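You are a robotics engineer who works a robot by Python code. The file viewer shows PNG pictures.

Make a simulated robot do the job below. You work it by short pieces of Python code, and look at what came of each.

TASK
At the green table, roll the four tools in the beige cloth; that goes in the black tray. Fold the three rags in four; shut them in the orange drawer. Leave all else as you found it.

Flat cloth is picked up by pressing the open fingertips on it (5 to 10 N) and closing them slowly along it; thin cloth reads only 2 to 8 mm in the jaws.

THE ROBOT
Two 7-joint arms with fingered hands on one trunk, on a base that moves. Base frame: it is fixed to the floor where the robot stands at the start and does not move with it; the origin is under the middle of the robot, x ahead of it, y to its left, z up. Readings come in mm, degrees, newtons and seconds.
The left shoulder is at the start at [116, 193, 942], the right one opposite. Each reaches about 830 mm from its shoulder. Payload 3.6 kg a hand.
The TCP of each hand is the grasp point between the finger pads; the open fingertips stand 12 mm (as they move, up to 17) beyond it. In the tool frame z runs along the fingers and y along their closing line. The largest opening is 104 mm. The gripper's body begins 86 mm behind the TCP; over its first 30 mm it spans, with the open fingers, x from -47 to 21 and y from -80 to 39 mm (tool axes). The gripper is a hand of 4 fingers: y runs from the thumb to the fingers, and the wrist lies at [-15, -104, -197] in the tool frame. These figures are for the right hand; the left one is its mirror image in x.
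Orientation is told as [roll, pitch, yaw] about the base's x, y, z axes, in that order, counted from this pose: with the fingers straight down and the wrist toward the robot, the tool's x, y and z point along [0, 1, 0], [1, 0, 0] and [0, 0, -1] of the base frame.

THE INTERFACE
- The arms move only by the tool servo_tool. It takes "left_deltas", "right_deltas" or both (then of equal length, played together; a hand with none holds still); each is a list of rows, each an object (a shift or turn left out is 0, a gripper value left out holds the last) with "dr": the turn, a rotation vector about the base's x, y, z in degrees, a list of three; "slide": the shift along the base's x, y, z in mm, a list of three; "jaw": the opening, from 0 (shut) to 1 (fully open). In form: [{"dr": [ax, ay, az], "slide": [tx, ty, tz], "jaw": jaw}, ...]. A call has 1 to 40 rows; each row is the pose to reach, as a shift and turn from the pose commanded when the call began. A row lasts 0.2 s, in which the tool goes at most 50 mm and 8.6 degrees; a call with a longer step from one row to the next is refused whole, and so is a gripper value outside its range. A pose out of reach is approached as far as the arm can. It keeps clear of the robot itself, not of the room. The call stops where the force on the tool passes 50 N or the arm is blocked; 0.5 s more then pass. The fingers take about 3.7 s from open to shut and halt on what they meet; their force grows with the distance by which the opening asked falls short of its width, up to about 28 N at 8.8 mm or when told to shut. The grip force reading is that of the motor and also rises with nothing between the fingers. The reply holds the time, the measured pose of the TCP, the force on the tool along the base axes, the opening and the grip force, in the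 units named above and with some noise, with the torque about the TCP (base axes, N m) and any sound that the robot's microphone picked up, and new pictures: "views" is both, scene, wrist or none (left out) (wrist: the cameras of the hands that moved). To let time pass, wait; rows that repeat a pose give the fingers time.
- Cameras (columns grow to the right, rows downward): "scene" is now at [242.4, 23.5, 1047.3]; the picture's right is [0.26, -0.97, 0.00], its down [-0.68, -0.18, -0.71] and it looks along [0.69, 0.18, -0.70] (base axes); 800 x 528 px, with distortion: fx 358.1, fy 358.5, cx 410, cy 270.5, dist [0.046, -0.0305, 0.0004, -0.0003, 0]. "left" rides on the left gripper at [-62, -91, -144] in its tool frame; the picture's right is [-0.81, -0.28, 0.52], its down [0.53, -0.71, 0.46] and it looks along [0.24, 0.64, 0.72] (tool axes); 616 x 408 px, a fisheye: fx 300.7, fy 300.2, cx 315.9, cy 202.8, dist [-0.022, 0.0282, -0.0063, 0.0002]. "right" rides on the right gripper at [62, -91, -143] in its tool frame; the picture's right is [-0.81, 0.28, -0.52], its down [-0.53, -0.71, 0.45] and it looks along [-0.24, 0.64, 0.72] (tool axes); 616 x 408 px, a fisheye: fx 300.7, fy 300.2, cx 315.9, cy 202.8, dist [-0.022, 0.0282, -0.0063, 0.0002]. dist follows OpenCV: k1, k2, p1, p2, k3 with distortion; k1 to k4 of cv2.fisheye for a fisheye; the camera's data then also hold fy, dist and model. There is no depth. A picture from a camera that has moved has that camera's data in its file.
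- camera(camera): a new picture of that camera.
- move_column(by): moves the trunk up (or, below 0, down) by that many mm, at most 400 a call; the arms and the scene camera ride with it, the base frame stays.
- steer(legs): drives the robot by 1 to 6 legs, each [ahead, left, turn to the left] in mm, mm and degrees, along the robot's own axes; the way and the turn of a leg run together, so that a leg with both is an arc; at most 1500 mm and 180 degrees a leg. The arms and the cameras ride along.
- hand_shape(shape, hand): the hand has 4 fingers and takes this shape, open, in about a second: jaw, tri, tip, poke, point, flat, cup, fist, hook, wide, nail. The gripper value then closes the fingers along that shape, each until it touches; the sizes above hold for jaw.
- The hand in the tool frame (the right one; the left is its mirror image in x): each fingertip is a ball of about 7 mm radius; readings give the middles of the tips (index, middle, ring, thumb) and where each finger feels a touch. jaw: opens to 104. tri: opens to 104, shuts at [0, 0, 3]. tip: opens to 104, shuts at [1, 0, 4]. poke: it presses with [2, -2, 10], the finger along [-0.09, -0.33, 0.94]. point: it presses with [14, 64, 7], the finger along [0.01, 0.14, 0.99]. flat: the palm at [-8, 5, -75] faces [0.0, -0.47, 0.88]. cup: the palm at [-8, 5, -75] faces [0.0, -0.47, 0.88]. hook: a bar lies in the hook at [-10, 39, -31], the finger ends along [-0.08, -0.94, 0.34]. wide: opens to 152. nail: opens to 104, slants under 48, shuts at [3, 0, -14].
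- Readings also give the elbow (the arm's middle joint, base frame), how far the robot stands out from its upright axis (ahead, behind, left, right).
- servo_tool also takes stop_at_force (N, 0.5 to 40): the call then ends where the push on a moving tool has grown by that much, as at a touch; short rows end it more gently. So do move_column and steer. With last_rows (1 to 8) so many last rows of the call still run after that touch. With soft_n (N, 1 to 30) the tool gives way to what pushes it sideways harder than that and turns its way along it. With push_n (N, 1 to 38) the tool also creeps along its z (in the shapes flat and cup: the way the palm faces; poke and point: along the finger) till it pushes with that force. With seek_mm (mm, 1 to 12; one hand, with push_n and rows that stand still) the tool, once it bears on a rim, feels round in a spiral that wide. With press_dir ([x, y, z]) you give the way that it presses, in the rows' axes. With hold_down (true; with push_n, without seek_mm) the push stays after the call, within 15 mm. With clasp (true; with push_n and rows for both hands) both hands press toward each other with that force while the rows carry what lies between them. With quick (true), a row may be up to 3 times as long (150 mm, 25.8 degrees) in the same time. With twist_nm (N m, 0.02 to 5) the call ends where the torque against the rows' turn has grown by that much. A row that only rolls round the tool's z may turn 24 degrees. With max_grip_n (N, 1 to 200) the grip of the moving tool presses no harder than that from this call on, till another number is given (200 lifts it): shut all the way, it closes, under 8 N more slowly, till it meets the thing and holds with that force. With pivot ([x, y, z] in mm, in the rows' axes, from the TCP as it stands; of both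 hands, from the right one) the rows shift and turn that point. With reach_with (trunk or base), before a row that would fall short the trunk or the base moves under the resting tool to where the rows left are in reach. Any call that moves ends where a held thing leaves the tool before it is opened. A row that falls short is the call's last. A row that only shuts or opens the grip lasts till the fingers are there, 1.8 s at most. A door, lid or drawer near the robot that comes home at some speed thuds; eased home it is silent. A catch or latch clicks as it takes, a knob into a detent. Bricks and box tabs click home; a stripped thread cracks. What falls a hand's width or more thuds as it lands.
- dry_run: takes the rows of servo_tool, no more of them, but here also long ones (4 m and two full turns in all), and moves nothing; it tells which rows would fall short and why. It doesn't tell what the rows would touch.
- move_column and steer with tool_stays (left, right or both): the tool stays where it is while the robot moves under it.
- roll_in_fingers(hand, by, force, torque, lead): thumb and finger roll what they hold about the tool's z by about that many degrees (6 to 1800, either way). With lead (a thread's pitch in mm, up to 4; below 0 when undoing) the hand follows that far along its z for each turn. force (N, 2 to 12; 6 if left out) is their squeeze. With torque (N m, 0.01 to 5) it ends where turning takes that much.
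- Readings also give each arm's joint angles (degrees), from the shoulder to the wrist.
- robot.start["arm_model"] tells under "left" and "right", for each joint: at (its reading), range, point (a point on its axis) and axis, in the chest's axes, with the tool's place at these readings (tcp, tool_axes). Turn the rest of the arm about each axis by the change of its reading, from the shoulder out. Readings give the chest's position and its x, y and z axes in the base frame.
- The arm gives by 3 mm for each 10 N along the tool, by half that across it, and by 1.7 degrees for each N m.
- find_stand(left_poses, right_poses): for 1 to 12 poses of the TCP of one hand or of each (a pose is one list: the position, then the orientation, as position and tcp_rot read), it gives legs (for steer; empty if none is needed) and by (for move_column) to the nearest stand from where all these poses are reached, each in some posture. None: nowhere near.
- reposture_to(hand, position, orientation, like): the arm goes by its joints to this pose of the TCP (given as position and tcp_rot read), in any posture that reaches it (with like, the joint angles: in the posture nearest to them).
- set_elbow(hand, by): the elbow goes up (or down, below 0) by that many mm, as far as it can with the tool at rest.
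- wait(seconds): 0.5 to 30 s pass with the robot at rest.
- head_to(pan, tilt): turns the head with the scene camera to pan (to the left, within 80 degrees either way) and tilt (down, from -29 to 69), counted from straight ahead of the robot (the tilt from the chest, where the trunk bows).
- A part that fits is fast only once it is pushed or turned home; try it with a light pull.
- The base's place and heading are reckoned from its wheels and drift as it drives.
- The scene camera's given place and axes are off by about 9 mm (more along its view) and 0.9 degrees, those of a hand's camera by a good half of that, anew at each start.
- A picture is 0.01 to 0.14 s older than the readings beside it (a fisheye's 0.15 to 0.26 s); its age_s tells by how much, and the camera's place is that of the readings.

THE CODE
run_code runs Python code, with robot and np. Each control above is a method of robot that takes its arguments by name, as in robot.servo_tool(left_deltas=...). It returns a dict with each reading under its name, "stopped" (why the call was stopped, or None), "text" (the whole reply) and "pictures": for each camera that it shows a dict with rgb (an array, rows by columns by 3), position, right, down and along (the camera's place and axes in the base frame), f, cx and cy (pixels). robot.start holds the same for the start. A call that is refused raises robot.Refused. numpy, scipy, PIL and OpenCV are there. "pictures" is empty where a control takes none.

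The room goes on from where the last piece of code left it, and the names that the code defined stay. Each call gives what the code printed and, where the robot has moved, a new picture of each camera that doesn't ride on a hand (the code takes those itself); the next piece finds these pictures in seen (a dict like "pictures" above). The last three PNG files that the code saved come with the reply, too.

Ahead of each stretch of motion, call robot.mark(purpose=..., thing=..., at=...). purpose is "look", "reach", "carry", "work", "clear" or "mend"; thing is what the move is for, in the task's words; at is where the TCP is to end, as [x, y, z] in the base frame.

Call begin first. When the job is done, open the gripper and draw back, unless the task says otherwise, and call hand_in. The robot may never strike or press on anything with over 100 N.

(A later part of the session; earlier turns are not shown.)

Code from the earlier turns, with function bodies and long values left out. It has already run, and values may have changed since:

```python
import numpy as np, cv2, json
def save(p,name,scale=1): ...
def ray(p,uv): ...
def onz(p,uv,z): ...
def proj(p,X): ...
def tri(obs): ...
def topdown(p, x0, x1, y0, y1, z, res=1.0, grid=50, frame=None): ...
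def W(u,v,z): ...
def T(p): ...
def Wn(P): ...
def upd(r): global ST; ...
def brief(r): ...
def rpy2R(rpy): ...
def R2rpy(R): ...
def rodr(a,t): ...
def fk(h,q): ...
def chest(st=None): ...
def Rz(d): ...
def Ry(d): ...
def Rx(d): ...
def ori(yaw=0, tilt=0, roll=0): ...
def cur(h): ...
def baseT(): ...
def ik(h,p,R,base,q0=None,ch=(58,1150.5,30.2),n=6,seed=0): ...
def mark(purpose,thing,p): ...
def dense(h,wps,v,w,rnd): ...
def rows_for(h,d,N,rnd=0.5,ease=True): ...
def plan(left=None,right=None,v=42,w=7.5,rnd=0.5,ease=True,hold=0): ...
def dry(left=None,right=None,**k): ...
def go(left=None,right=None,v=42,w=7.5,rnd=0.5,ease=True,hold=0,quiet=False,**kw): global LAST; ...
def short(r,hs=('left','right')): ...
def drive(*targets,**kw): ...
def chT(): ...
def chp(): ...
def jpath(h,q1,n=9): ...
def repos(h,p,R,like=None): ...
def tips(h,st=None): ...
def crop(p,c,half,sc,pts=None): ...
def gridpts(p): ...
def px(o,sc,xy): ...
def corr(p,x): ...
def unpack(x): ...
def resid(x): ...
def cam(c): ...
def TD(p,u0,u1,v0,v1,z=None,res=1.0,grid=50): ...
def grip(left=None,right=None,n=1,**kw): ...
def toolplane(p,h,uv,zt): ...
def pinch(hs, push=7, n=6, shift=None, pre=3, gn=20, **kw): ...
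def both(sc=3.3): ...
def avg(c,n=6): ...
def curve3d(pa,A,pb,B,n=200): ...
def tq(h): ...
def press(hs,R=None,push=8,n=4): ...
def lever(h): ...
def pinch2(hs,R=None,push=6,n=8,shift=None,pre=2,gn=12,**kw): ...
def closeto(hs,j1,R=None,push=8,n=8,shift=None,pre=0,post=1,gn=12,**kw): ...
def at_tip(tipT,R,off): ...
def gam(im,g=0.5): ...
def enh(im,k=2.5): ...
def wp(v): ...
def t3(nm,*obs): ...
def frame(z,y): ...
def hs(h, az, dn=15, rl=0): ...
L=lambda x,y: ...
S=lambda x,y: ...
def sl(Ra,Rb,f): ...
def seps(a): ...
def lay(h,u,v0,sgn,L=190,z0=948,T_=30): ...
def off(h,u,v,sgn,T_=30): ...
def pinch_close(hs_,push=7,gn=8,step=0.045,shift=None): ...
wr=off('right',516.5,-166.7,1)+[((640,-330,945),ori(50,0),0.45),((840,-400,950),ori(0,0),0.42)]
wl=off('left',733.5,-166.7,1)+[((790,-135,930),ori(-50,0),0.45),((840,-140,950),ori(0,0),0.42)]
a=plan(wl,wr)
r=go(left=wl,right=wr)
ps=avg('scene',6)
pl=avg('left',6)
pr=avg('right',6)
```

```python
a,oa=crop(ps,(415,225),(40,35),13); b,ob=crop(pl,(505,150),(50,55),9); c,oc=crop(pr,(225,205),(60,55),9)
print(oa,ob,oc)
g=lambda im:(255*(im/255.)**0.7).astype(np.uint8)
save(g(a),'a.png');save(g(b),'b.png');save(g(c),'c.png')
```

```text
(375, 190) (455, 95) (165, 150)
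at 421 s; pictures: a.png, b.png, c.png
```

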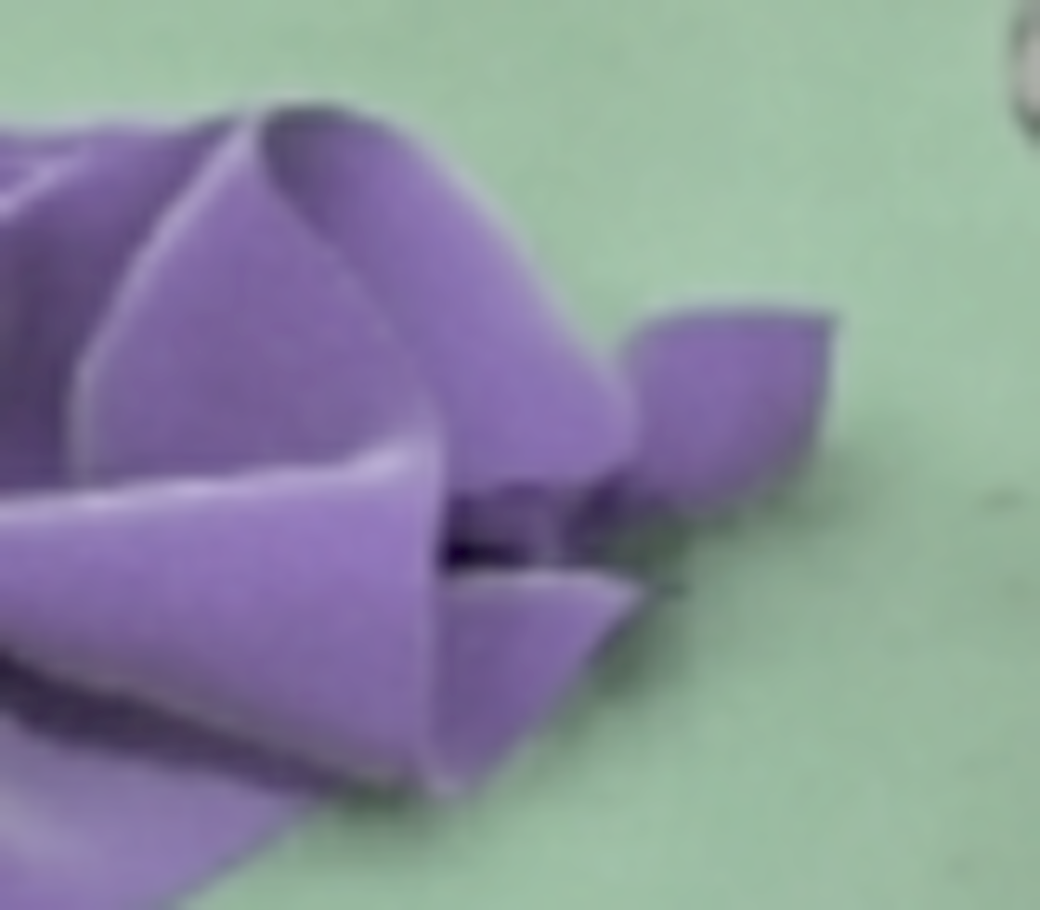

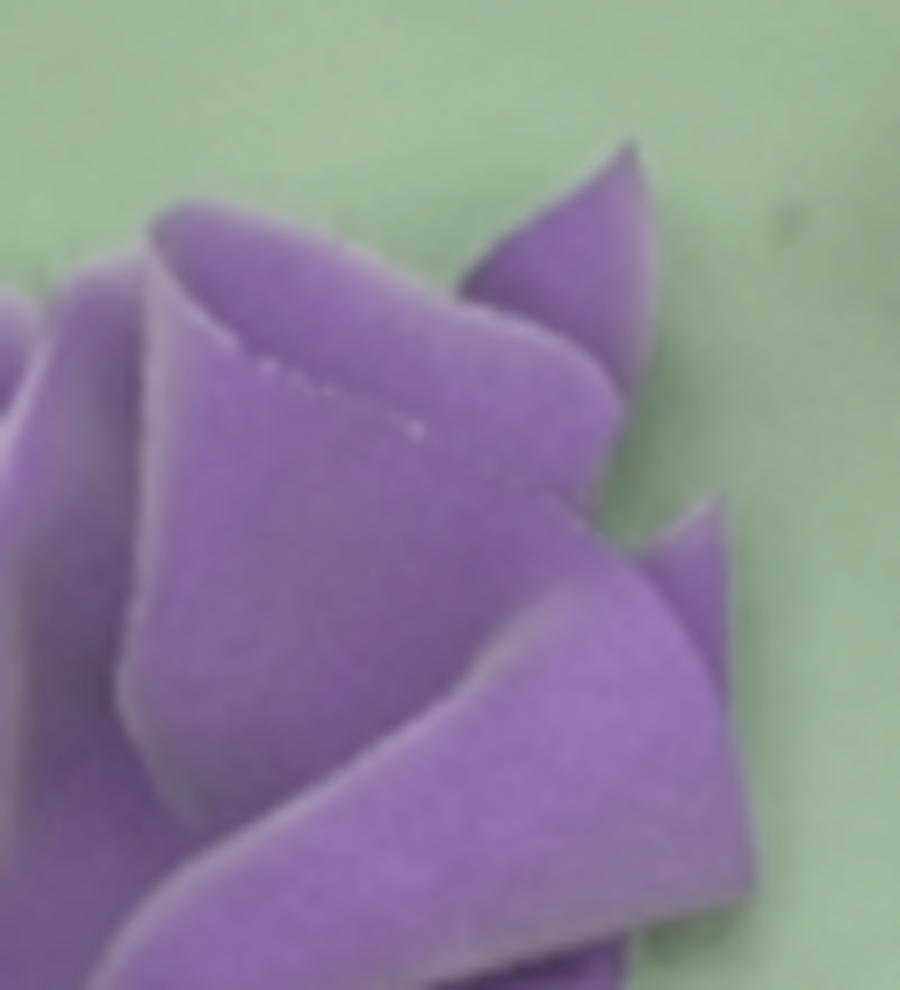

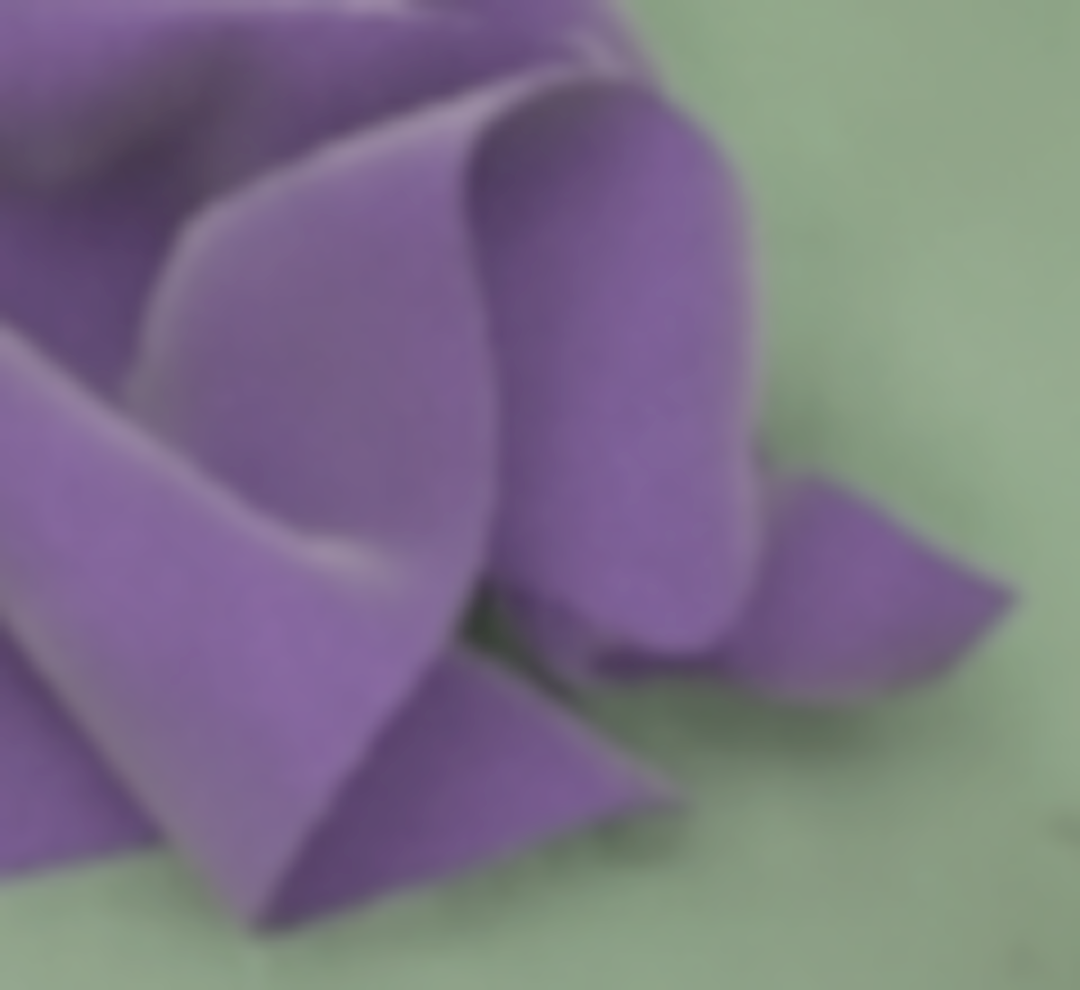

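```python
S=lambda x,y: px(oa,13,(x,y)); L=lambda x,y: px(ob,9,(x,y)); Rr_=lambda x,y: px(oc,9,(x,y))
K1=t3('K1',(ps,S(838,317)),(pl,L(633,142)),(pr,Rr_(1018,597)))
K2=t3('K2',(ps,S(648,594)),(pl,L(719,495)),(pr,Rr_(688,801)))
t3('fold',(ps,S(445,797)),(pl,L(757,885)),(pr,Rr_(262,935)))
t3('top',(ps,S(300,104)),(pl,L(170,207)),(pr,Rr_(590,78)))
t3('mid',(ps,S(440,420)),(pl,L(585,520)),(pr,Rr_(492,520)))
t3('lobe',(ps,S(634,440)),(pl,L(625,410)),(pr,Rr_(745,610)))
t3('K1up',(ps,S(680,312)),(pl,L(500,245)),(pr,Rr_(815,472)))
print('K1 upper edge'); print(curve3d(pr,[Rr_(*x) for x in [(1010,595),(940,555),(870,505),(815,472),(775,490)]],pl,[L(*x) for x in [(633,142),(580,190),(500,245),(460,290)]]).round(1))
print('K1 lower edge'); print(curve3d(pr,[Rr_(*x) for x in [(1010,603),(945,670),(880,697),(810,705),(740,688)]],pl,[L(*x) for x in [(635,145),(658,220),(655,310),(640,380),(625,410)]]).round(1))
print(curve3d(pr,[Rr_(*x) for x in [(1010,603),(945,670),(880,697),(810,705),(740,688)]],ps,[S(*x) for x in [(838,320),(822,420),(775,480),(700,520),(620,520)]]).round(1))
print('K2 far edge'); print(curve3d(pr,[Rr_(*x) for x in [(680,797),(600,742),(520,685),(460,645)]],ps,[S(*x) for x in [(648,592),(590,570),(520,568),(445,572)]]).round(1))
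print('K2 near edge'); print(curve3d(pr,[Rr_(*x) for x in [(680,803),(590,825),(480,868),(370,908),(270,935)]],pl,[L(*x) for x in [(720,497),(728,600),(735,720),(757,885)]]).round(1))
```

```text
K1 [ 941.5 -391.5  823. ] [1.2, 0.3, 0.9]
K2 [ 899.9 -366.8  807. ] [4.7, 1.7, 3.1]
fold [ 857.1 -334.6  804.6] [1.1, 1.2, 1.5]
top [ 944.5 -314.6  858.2] [2.8, 2.8, 0.2]
mid [ 894.1 -333.4  840.9] [1.9, 3.3, 4.7]
lobe [ 915.6 -361.8  820.1] [1.4, 3.7, 4.4]
K1up [ 941.  -365.   822.9] [2.6, 0.5, 2.4]
K1 upper edge
[[ 944.8 -392.4  818.2    0. ]
 [ 938.7 -380.7  825.9    0. ]
 [ 925.1 -367.7  845.7    0. ]
 [ 924.  -360.3  846.8    0. ]
 [ 943.5 -360.2  813.3    0.9]]
K1 lower edge
[[ 941.4 -392.2  821.4    0. ]
 [ 935.6 -390.7  809.5    0. ]
 [ 931.  -385.8  803.1    0. ]
 [ 926.1 -378.6  800.3    0. ]
 [ 919.8 -369.1  805.2    0. ]]
[[ 940.  -391.1  823.2    0.7]
 [ 927.8 -388.5  821.1    0. ]
 [ 927.1 -384.8  809.2    0. ]
 [ 923.9 -378.1  803.9    0. ]
 [ 923.3 -369.8  799.4    0.1]]
K2 far edge
[[ 903.  -365.9  802.8    3.2]
 [ 903.  -357.1  804.8    0. ]
 [ 903.  -345.2  806.3    0. ]
 [ 904.  -336.6  804.9    0. ]]
K2 near edge
[[ 900.8 -369.1  806.2    0.1]
 [ 890.8 -360.6  808.4    0. ]
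 [ 879.8 -351.9  805.7    0. ]
 [ 868.  -343.1  805.8    0. ]
 [ 857.1 -334.8  810.     0. ]]
at 421 s; pictures: none, as the robot has not moved
```

```python
mark('reach','corner of the purple rag',(932,-381,815))
r=drive((222,-430,0))
r=go(right=[((925,-392,880),ori(0,0),0.26,30)],left=[((800,-215,990),ori(-15,15),0.42,30)])
ps=avg('scene',6); pl=avg('left',6); pr=avg('right',6)
K=W(940,-388,820)
a,oa=crop(ps,proj(ps,K)[0],(40,35),13); b,ob=crop(pl,proj(pl,K)[0],(50,50),9); c,oc=crop(pr,proj(pr,K)[0],(70,60),8)
print(oa,ob,oc)
save(g(a),'a.png');save(g(b),'b.png');save(g(c),'c.png')
```

```text
base [ 217.8  -438.01    0.  ]
t422.4 left p[ 887.8 -237.6  950. ] rpy[-0.2 -0.2  0.2] F[ 0.2 -0.1 -0.1] w44.6 g0.1 q[119  42 -77  84  61 -72  44]
t422.4 right p[ 889.  -497.4  949.6] rpy[-0.2 -0.1  0.3] F[ 0.2 -0.2 -0.4] w43.6 g0.1 q[118  24 -76  80  54 -79  54]
t424.2 left p[ 800.  -215.1  989.6] rpy[ -0.1 -15.2 -14.8] F[0.4 0.  0.5] w44.6 g0.0 q[114  66 -70 116  61 -59  40]
t424.2 right p[ 924.9 -392.   880.2] rpy[-0.3 -0.1  0.3] F[ 0.1 -0.1  0. ] w25.9 g0.1 q[114   2 -78  52  47 -70  53]
   | left joints allow a turn about the tool's z of: [190.0, -140.0]
   | right joints allow a turn about the tool's z of: [30.0, -50.0]
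(344, 195) (397, 132) (209, 203)
at 424 s; pictures: scene, a.png, b.png, c.png
```

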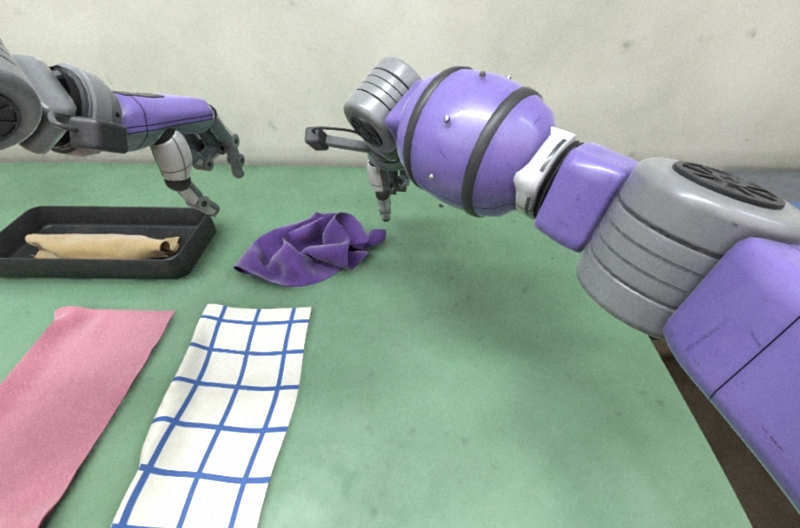

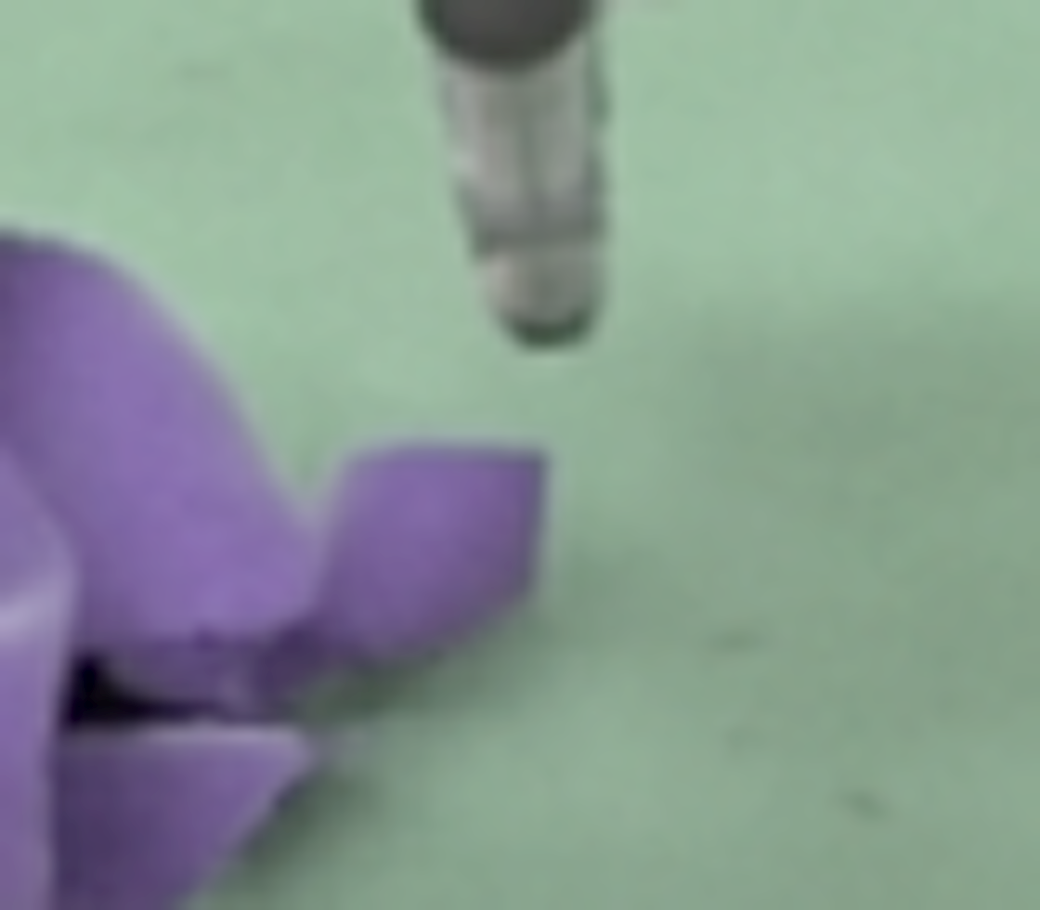

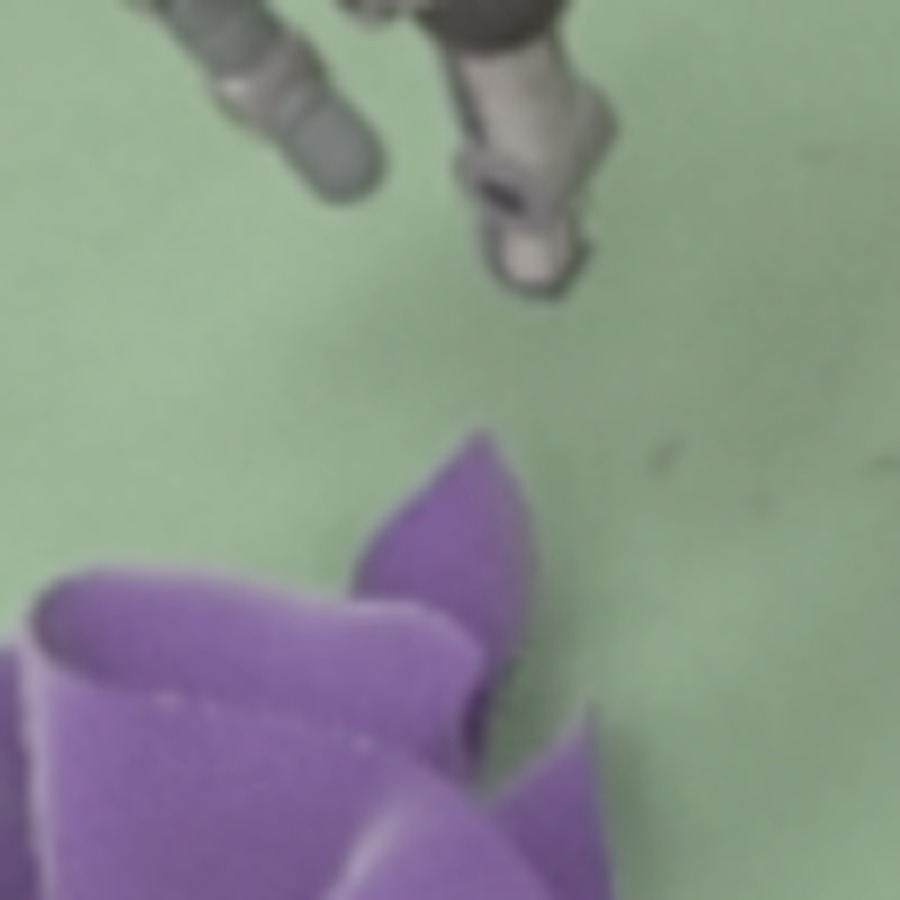

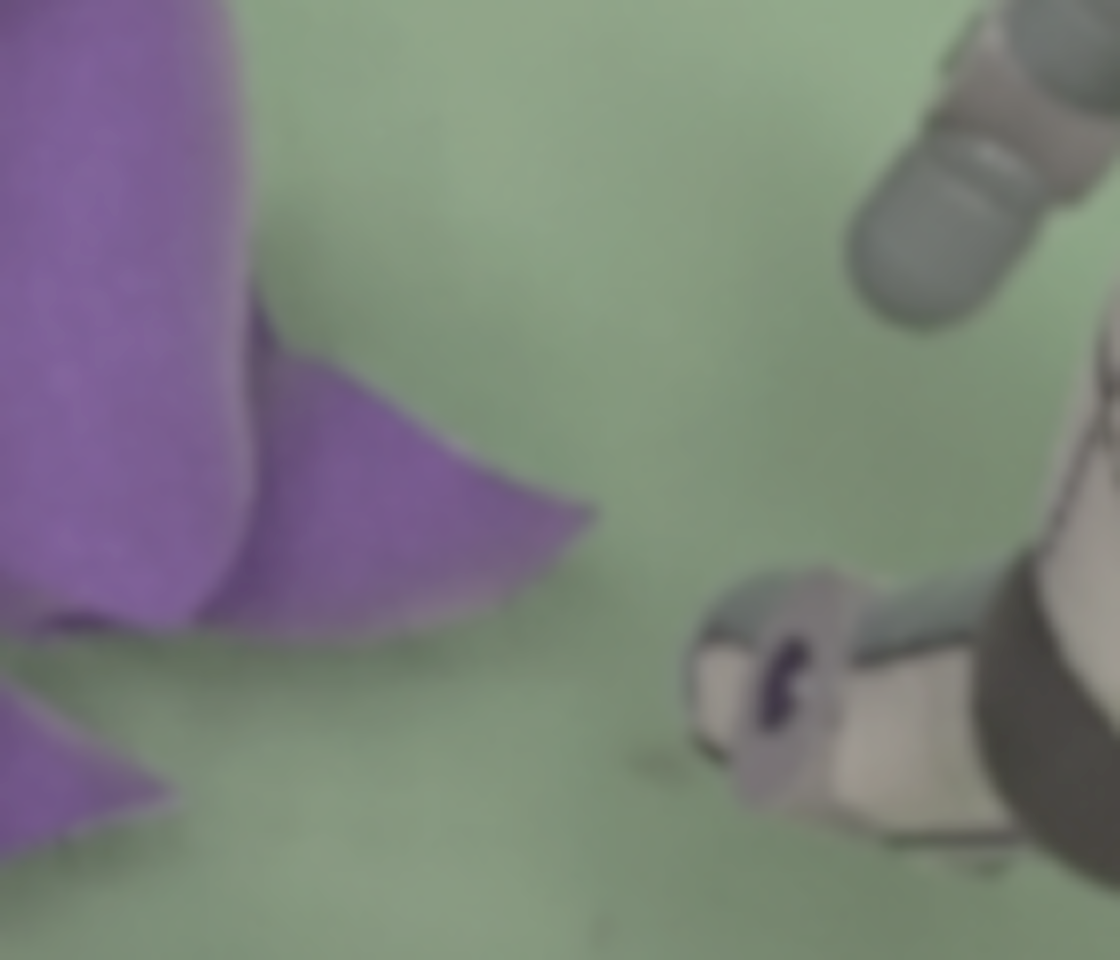

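```python
S=lambda x,y: px(oa,13,(x,y)); L=lambda x,y: px(ob,9,(x,y)); Rr_=lambda x,y: px(oc,8,(x,y))
K1=t3('K1',(ps,S(548,452)),(pl,L(483,427)),(pr,Rr_(600,513)))
K2=t3('K2',(ps,S(330,745)),(pl,L(588,705)),(pr,Rr_(185,797)))
t3('lobe',(ps,S(320,590)),(pl,L(487,660)),(pr,Rr_(200,615)))
up_s=[S(*x) for x in [(548,452),(480,446),(410,443),(360,452),(325,500)]]; up_l=[L(*x) for x in [(483,427),(440,472),(385,520),(358,565),(350,597)]]; up_r=[Rr_(*x) for x in [(600,510),(470,458),(390,402),(320,357),(280,350)]]
lo_s=[S(*x) for x in [(548,455),(541,530),(533,597),(470,640),(400,668),(330,678)]]; lo_l=[L(*x) for x in [(485,429),(510,470),(530,510),(537,570),(525,640),(490,710)]]; lo_r=[Rr_(*x) for x in [(600,516),(550,565),(500,603),(400,630),(310,643),(200,628)]]
print(curve3d(ps,up_s,pl,up_l).round(1));print(curve3d(ps,up_s,pr,up_r).round(1))
print(curve3d(ps,lo_s,pl,lo_l).round(1));print(curve3d(ps,lo_s,pr,lo_r).round(1))
```

```text
K1 [ 935.1 -390.5  827.4] [0.1, 1.2, 1.0]
K2 [ 893.2 -366.3  813.2] [3.2, 1.3, 2.4]
lobe [ 907.1 -361.1  823.5] [1.9, 2.3, 1.1]
[[ 932.8 -390.5  829.1    0.1]
 [ 928.  -381.9  833.7    0. ]
 [ 927.5 -372.7  834.5    0. ]
 [ 931.3 -365.4  829.9    0. ]
 [ 936.8 -359.4  817.7    0.4]]
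[[ 936.9 -390.1  826.     0.1]
 [ 933.8 -381.3  829.3    0. ]
 [ 932.2 -372.1  830.9    0. ]
 [ 934.6 -364.9  827.4    0. ]
 [ 940.7 -358.6  814.2    0. ]]
[[ 932.4 -390.5  828.9    0.1]
 [ 927.8 -389.5  819.8    0. ]
 [ 927.  -388.   808.7    0. ]
 [ 920.1 -379.8  806.6    0. ]
 [ 915.1 -370.5  805.6    0. ]
 [ 910.1 -361.6  807.9    0. ]]
[[ 936.2 -390.3  826.     0. ]
 [ 931.4 -389.2  816.8    0. ]
 [ 929.8 -387.7  806.3    0. ]
 [ 922.5 -379.5  804.6    0. ]
 [ 916.8 -370.3  804.2    0. ]
 [ 912.6 -362.3  806.6    1.1]]
at 424 s; pictures: none, as the robot has not moved
```

```python
RK=ori(14,0)
r=go(right=[((926,-379,850),RK,0.26,20),((925.5,-378.5,816),RK,0.26,12)])
pl=avg('left',2); pr=avg('right',2)
b,ob=crop(pl,proj(pl,K)[0],(50,50),9); c,oc=crop(pr,proj(pr,K)[0],(70,60),7.5)
save(np.hstack([g(b),g(c)]),'b.png')
r=grip(right=0.0,n=2,max_grip_n=8)
pl=avg('left',2); pr=avg('right',2)
b,ob=crop(pl,proj(pl,K)[0],(50,50),9); c,oc=crop(pr,proj(pr,K)[0],(70,60),7.5)
save(np.hstack([g(b),g(c)]),'c.png')
```

```text
t425.8 right p[ 925.1 -378.4  816.4] rpy[ 0.   0.  13.8] F[ 0.   0.  -0.2] w25.9 g0.1 q[108   1 -80  47  51 -57  39]
   | right joints allow a turn about the tool's z of: [40.0, -30.0]
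t428.1 right p[ 925.  -378.7  816.5] rpy[ 0.   0.  13.7] F[ 0.1 -0.4 -0.3] w0.0 g8.2 q[108   1 -80  47  51 -57  39]
   | right joints allow a turn about the tool's z of: [40.0, -30.0]
at 428 s; pictures: scene, b.png, c.png
```

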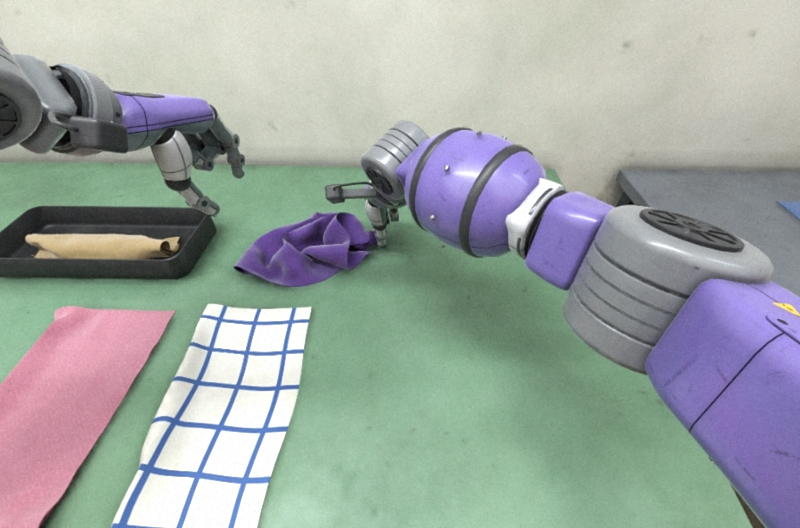

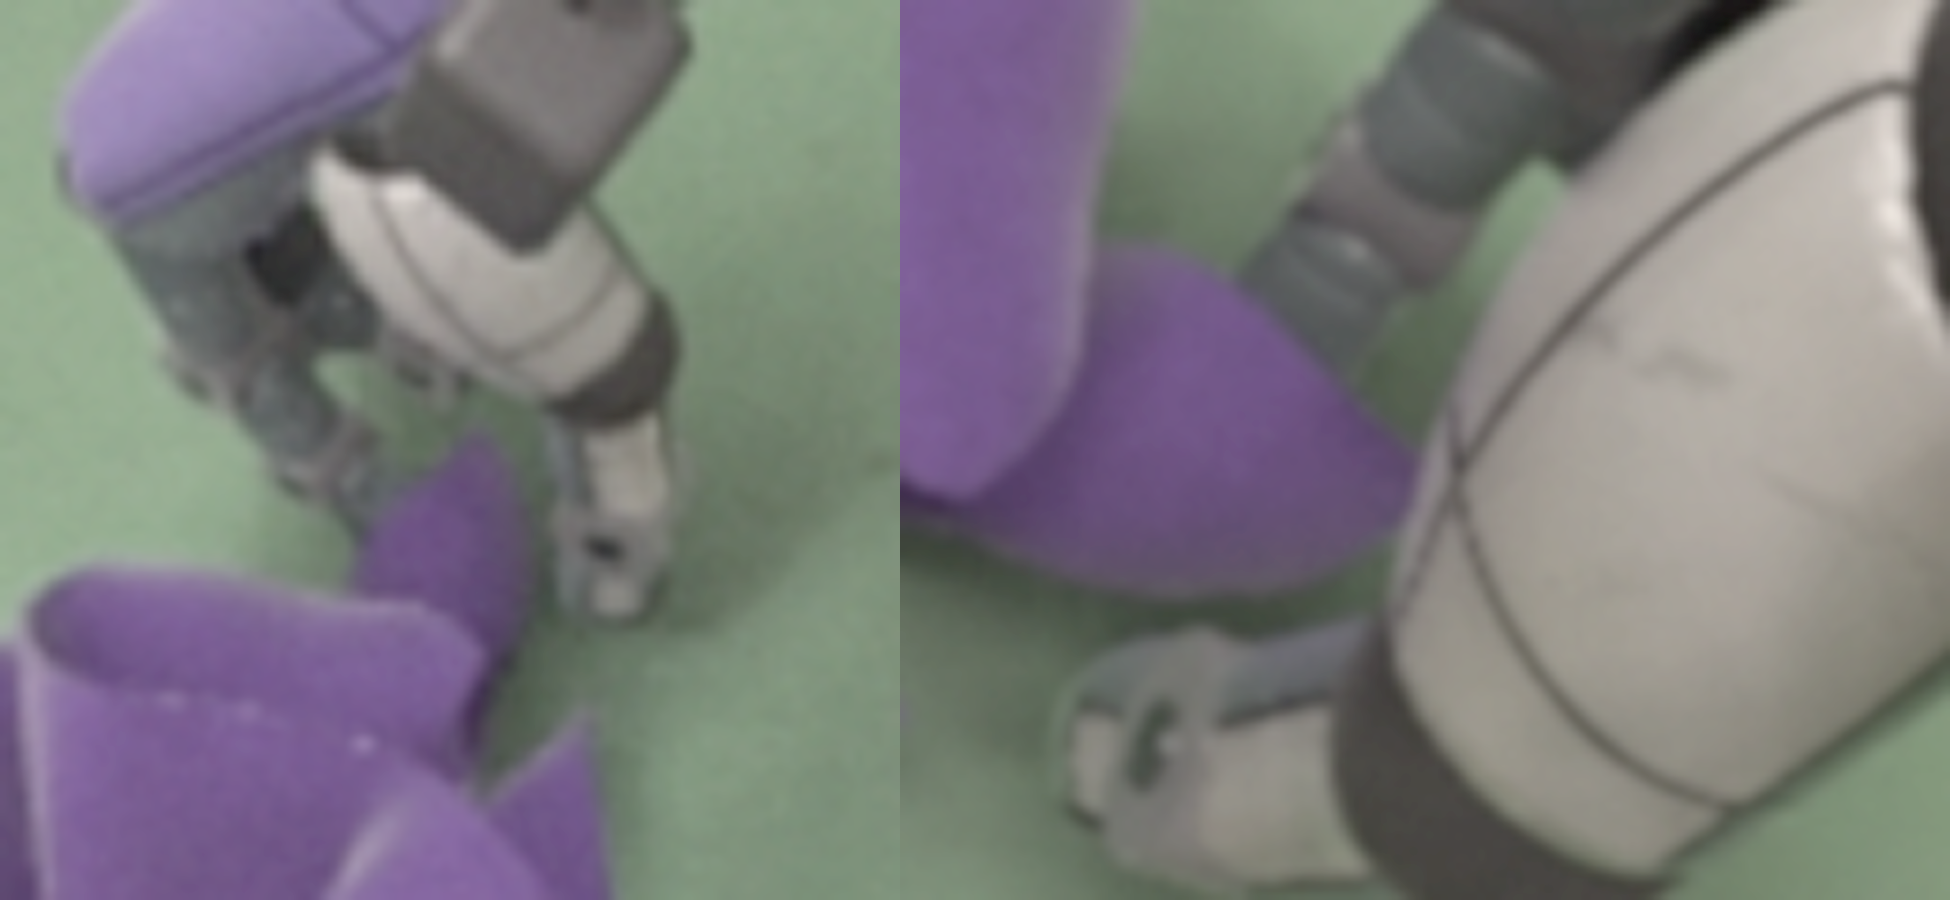

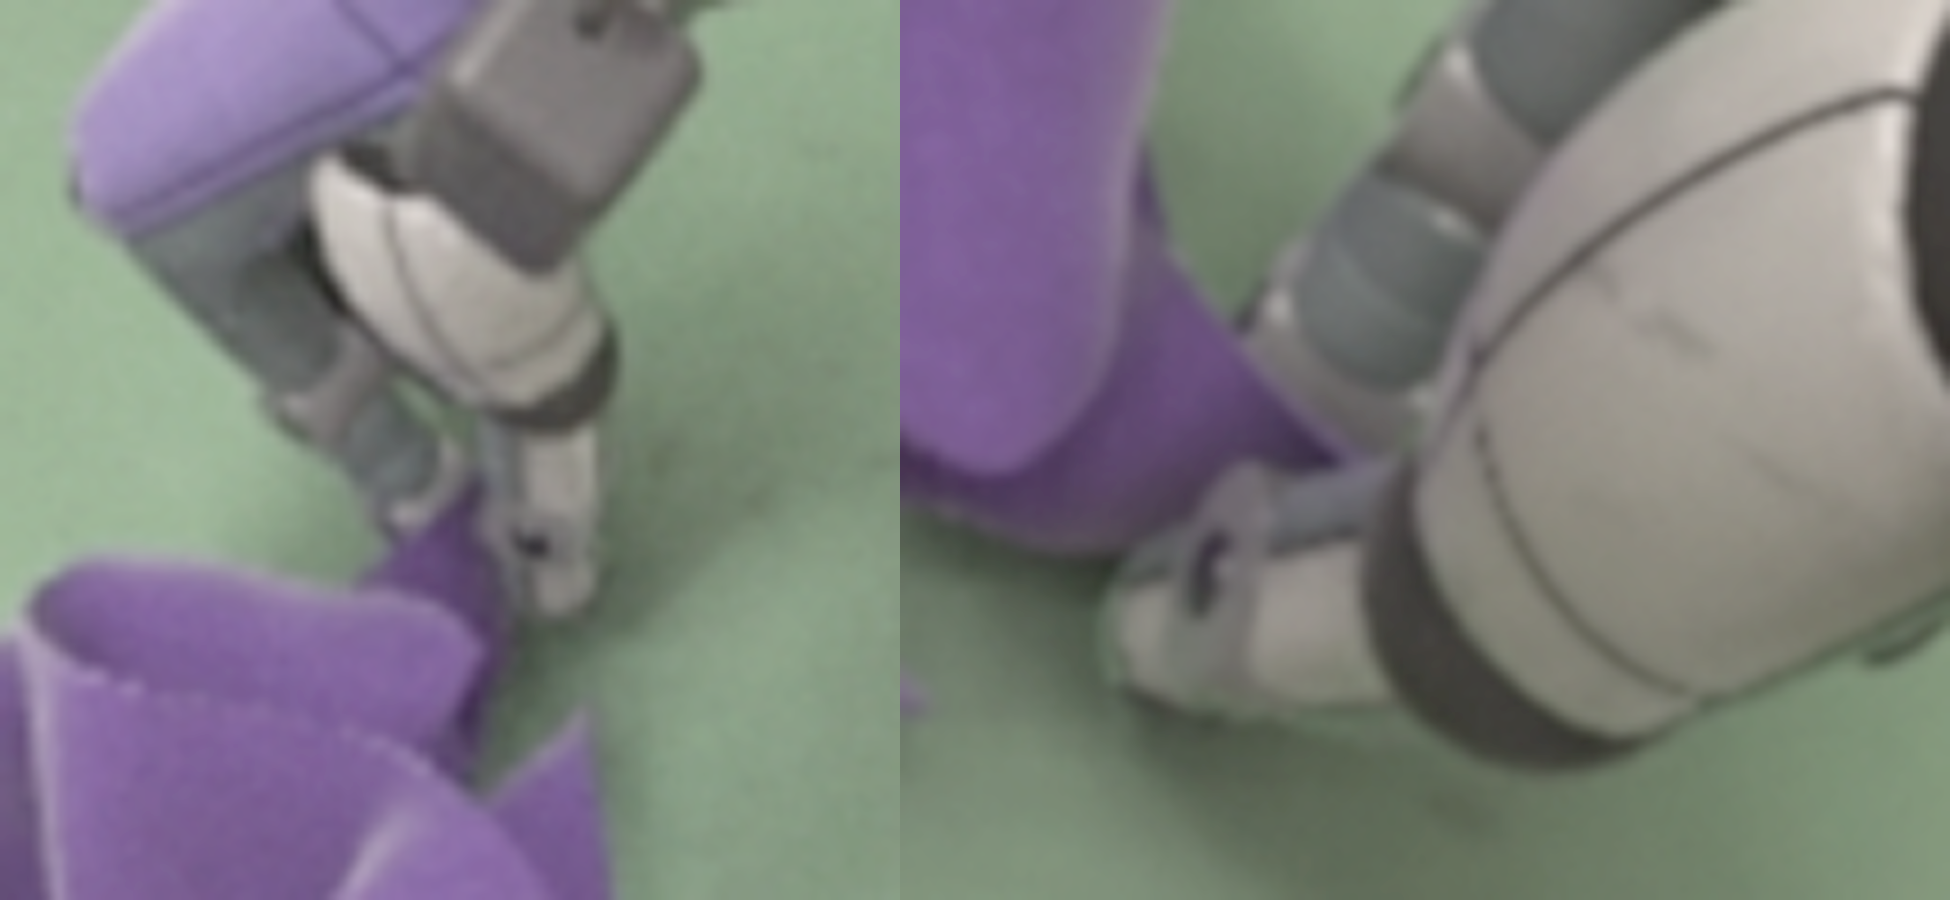

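```python
mark('work','lift the purple rag to shake it out',(830,-500,1230))
wr=[((925,-392,830),RK,None,10),((915,-450,900),ori(14,4),None,25),((870,-495,1060),ori(18,18),None,38),((830,-500,1235),ori(22,32),None,38)]
wl=[((750,-300,985),ori(-40,35),0.42)]
r=dry(left=wl,right=wr)
if 'short' not in r['text']:
    r=go(left=wl,right=wr,hold=3)
    ps=cam('scene'); pl=cam('left'); pr=cam('right')
    save(ps,'a.png',1.6); save(pl,'b.png',1.8); save(pr,'c.png',1.6)
```

```text
rows 16 every row is in reach
left fingertips at the last pose, as now bent (base frame): [[832.0, -27.0, 999.0], [781.0, 1.0, 1023.0], [781.0, 18.0, 1027.0], [786.0, -10.0, 966.0]]
right fingertips at the last pose, as now bent (base frame): [[955.0, -172.0, 1233.0], [935.0, -205.0, 1278.0], [941.0, -222.0, 1283.0], [949.0, -181.0, 1226.0]]
t432.0 left p[ 750.  -299.5  985.4] rpy[  0.2 -35.  -40.4] F[-0.3  1.2  0.1] w44.6 g0.1 q[104  74 -74 127  55 -23  32]
t432.0 right p[ 829.9 -499.9 1234.3] rpy[  0.1 -31.7  22.1] F[-0.   0.4  0.3] w0.0 g7.9 q[135  38 -60 100  62 -72  41]
   | left joints allow a turn about the tool's z of: [0.0, -130.0]
   | right joints allow a turn about the tool's z of: [140.0, -110.0]
at 434 s; pictures: scene, a.png, b.png, c.png
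```

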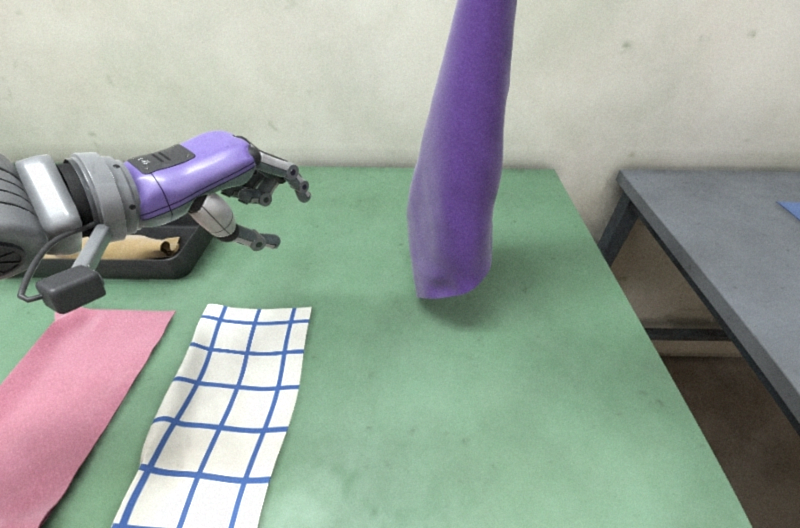

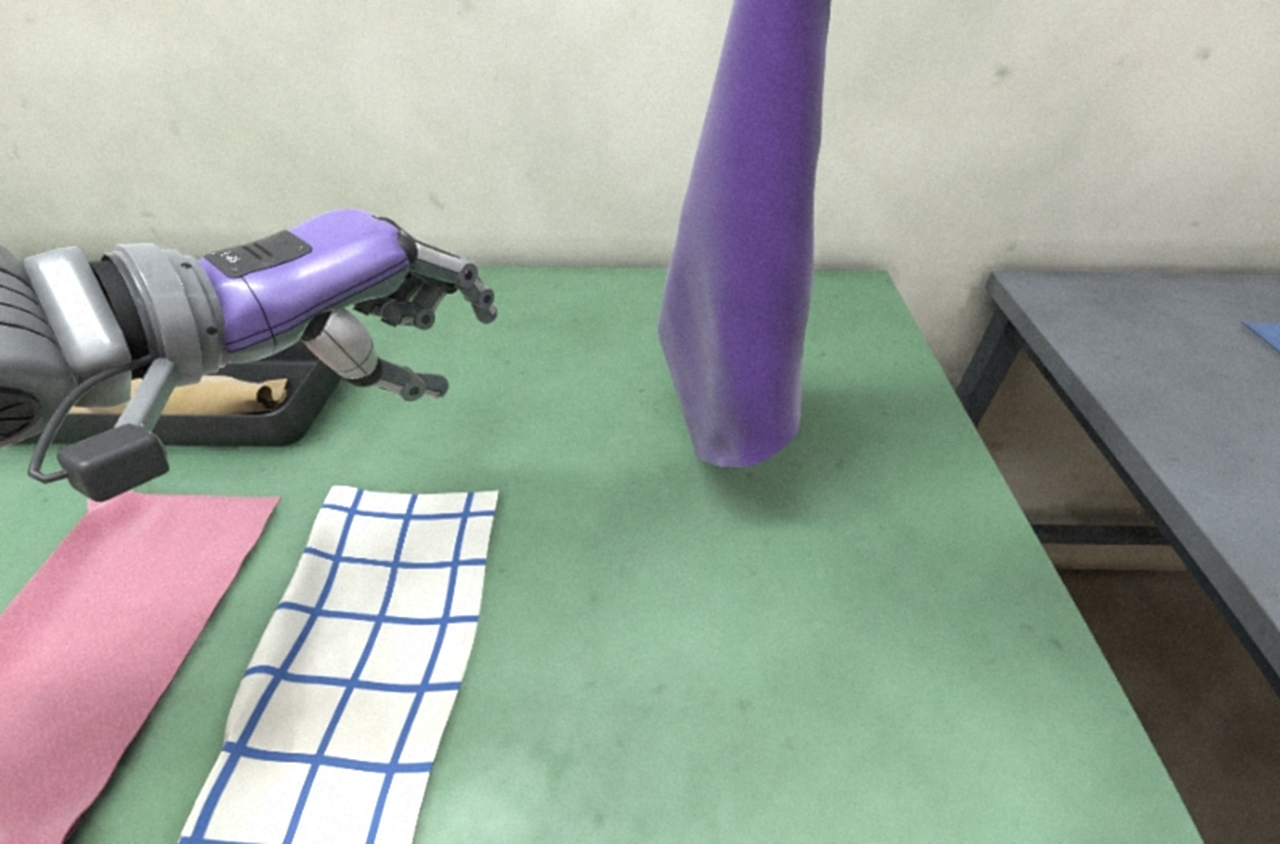

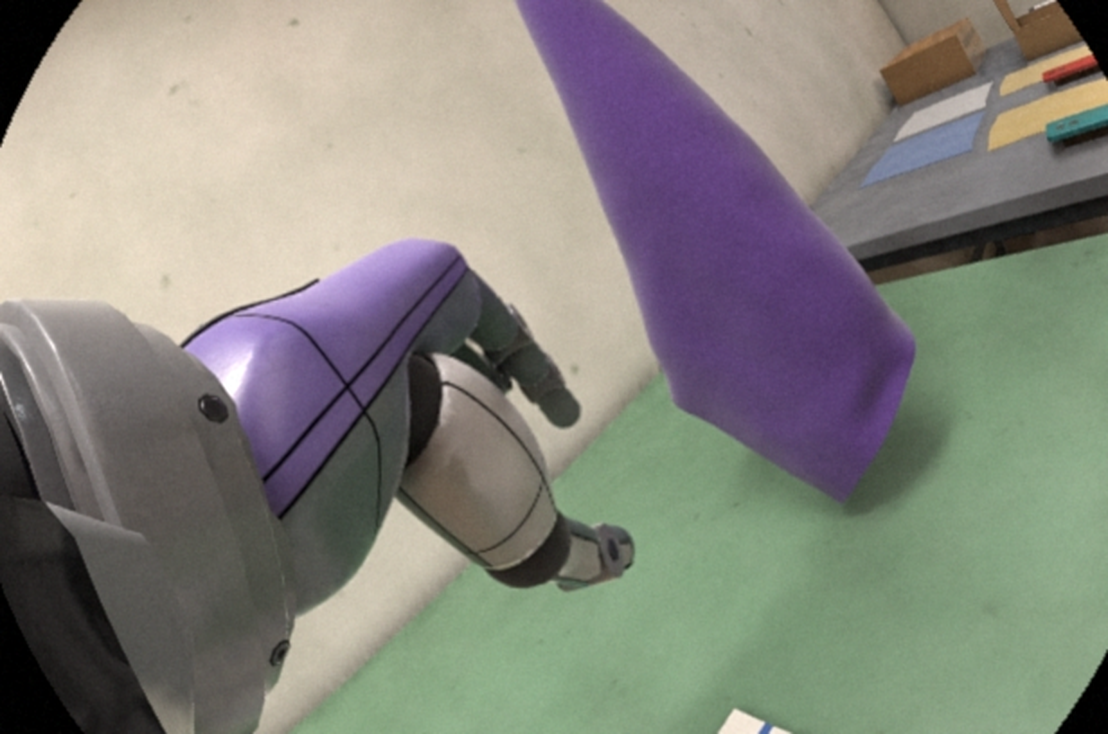

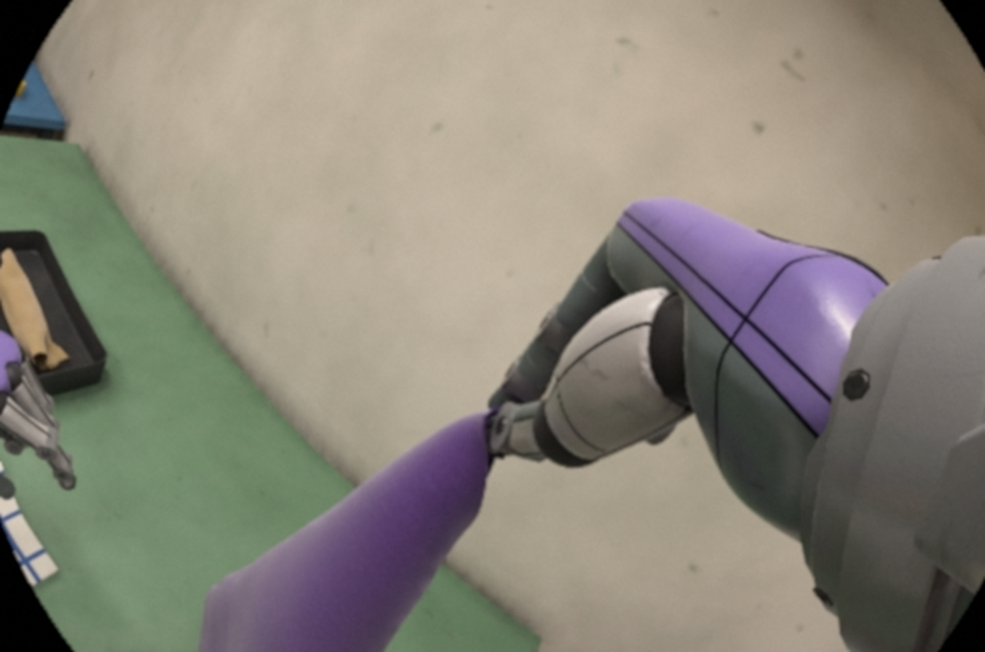

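```python
ps=avg('scene',4); pl=avg('left',4); pr=avg('right',4)
t3('low',(ps,(700/1.6,460/1.6)),(pl,(845/1.8,502/1.8)))
t3('left',(ps,(660/1.6,330/1.6)),(pl,(675/1.8,405/1.8)),(pr,(208/1.6,592/1.6)))
t3('right',(ps,(795/1.6,435/1.6)),(pl,(915/1.8,348/1.8)))
for p_ in ((780,-540),(730,-540),(730,-600)):
  for yw,tl in ((100,25),(125,25),(125,10),(150,10)):
    q,e,m,el=ik('right',(*p_,1235),ori(yw,tl),baseT(),ch=chp(),n=1); print(p_,yw,tl,q.round(),round(e,1),round(m),el.round())
a,oa=crop(ps,(460,155),(80,155),3.6); b,ob=crop(pl,(400,155),(130,155),3.6)
save(np.hstack([g(a),g(b)]),'a.png')
```

```text
low [ 831.2 -478.8  773.2] [11.9, 11.9]
left [ 852.1 -422.4  925.6] [15.5, 8.7, 9.5]
right [ 767.2 -549.7  865.9] [17.6, 17.6]
(780, -540) 100 25 [ 141.   21.  -58.   32.  132. -107.  -60.] 0.1 8 [ 580. -720. 1217.]
(780, -540) 125 25 [ 147.   18.  -91.   25.  164. -115.  -80.] 42.7 0 [ 577. -699. 1236.]
(780, -540) 125 10 [ 155.   14. -108.   26.  164. -115.  -88.] 39.4 0 [ 564. -681. 1268.]
(780, -540) 150 10 [ 159.   16. -112.   38.  164. -115. -106.] 81.1 0 [ 553. -693. 1281.]
(730, -540) 100 25 [133.  32. -51.  60. 133. -99. -45.] 0.0 16 [ 568. -777. 1178.]
(730, -540) 125 25 [ 148.   22.  -87.   36.  164. -115.  -74.] 15.0 0 [ 571. -723. 1236.]
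(730, -540) 125 10 [ 157.   19. -104.   38.  164. -115.  -81.] 13.8 0 [ 553. -707. 1275.]
(730, -540) 150 10 [ 160.   21. -107.   48.  164. -115.  -99.] 58.9 0 [ 545. -717. 1283.]
(730, -600) 100 25 [ 137.   37.  -56.   54.  138. -105.  -51.] 0.0 10 [ 552. -799. 1188.]
(730, -600) 125 25 [ 148.   31.  -89.   42.  164. -115.  -76.] 29.0 0 [ 553. -769. 1231.]
(730, -600) 125 10 [ 160.   27. -108.   43.  164. -115.  -85.] 24.6 0 [ 535. -750. 1276.]
(730, -600) 150 10 [ 164.   28. -114.   53.  164. -115. -105.] 69.0 0 [ 523. -752. 1290.]
at 441 s; pictures: a.png
```

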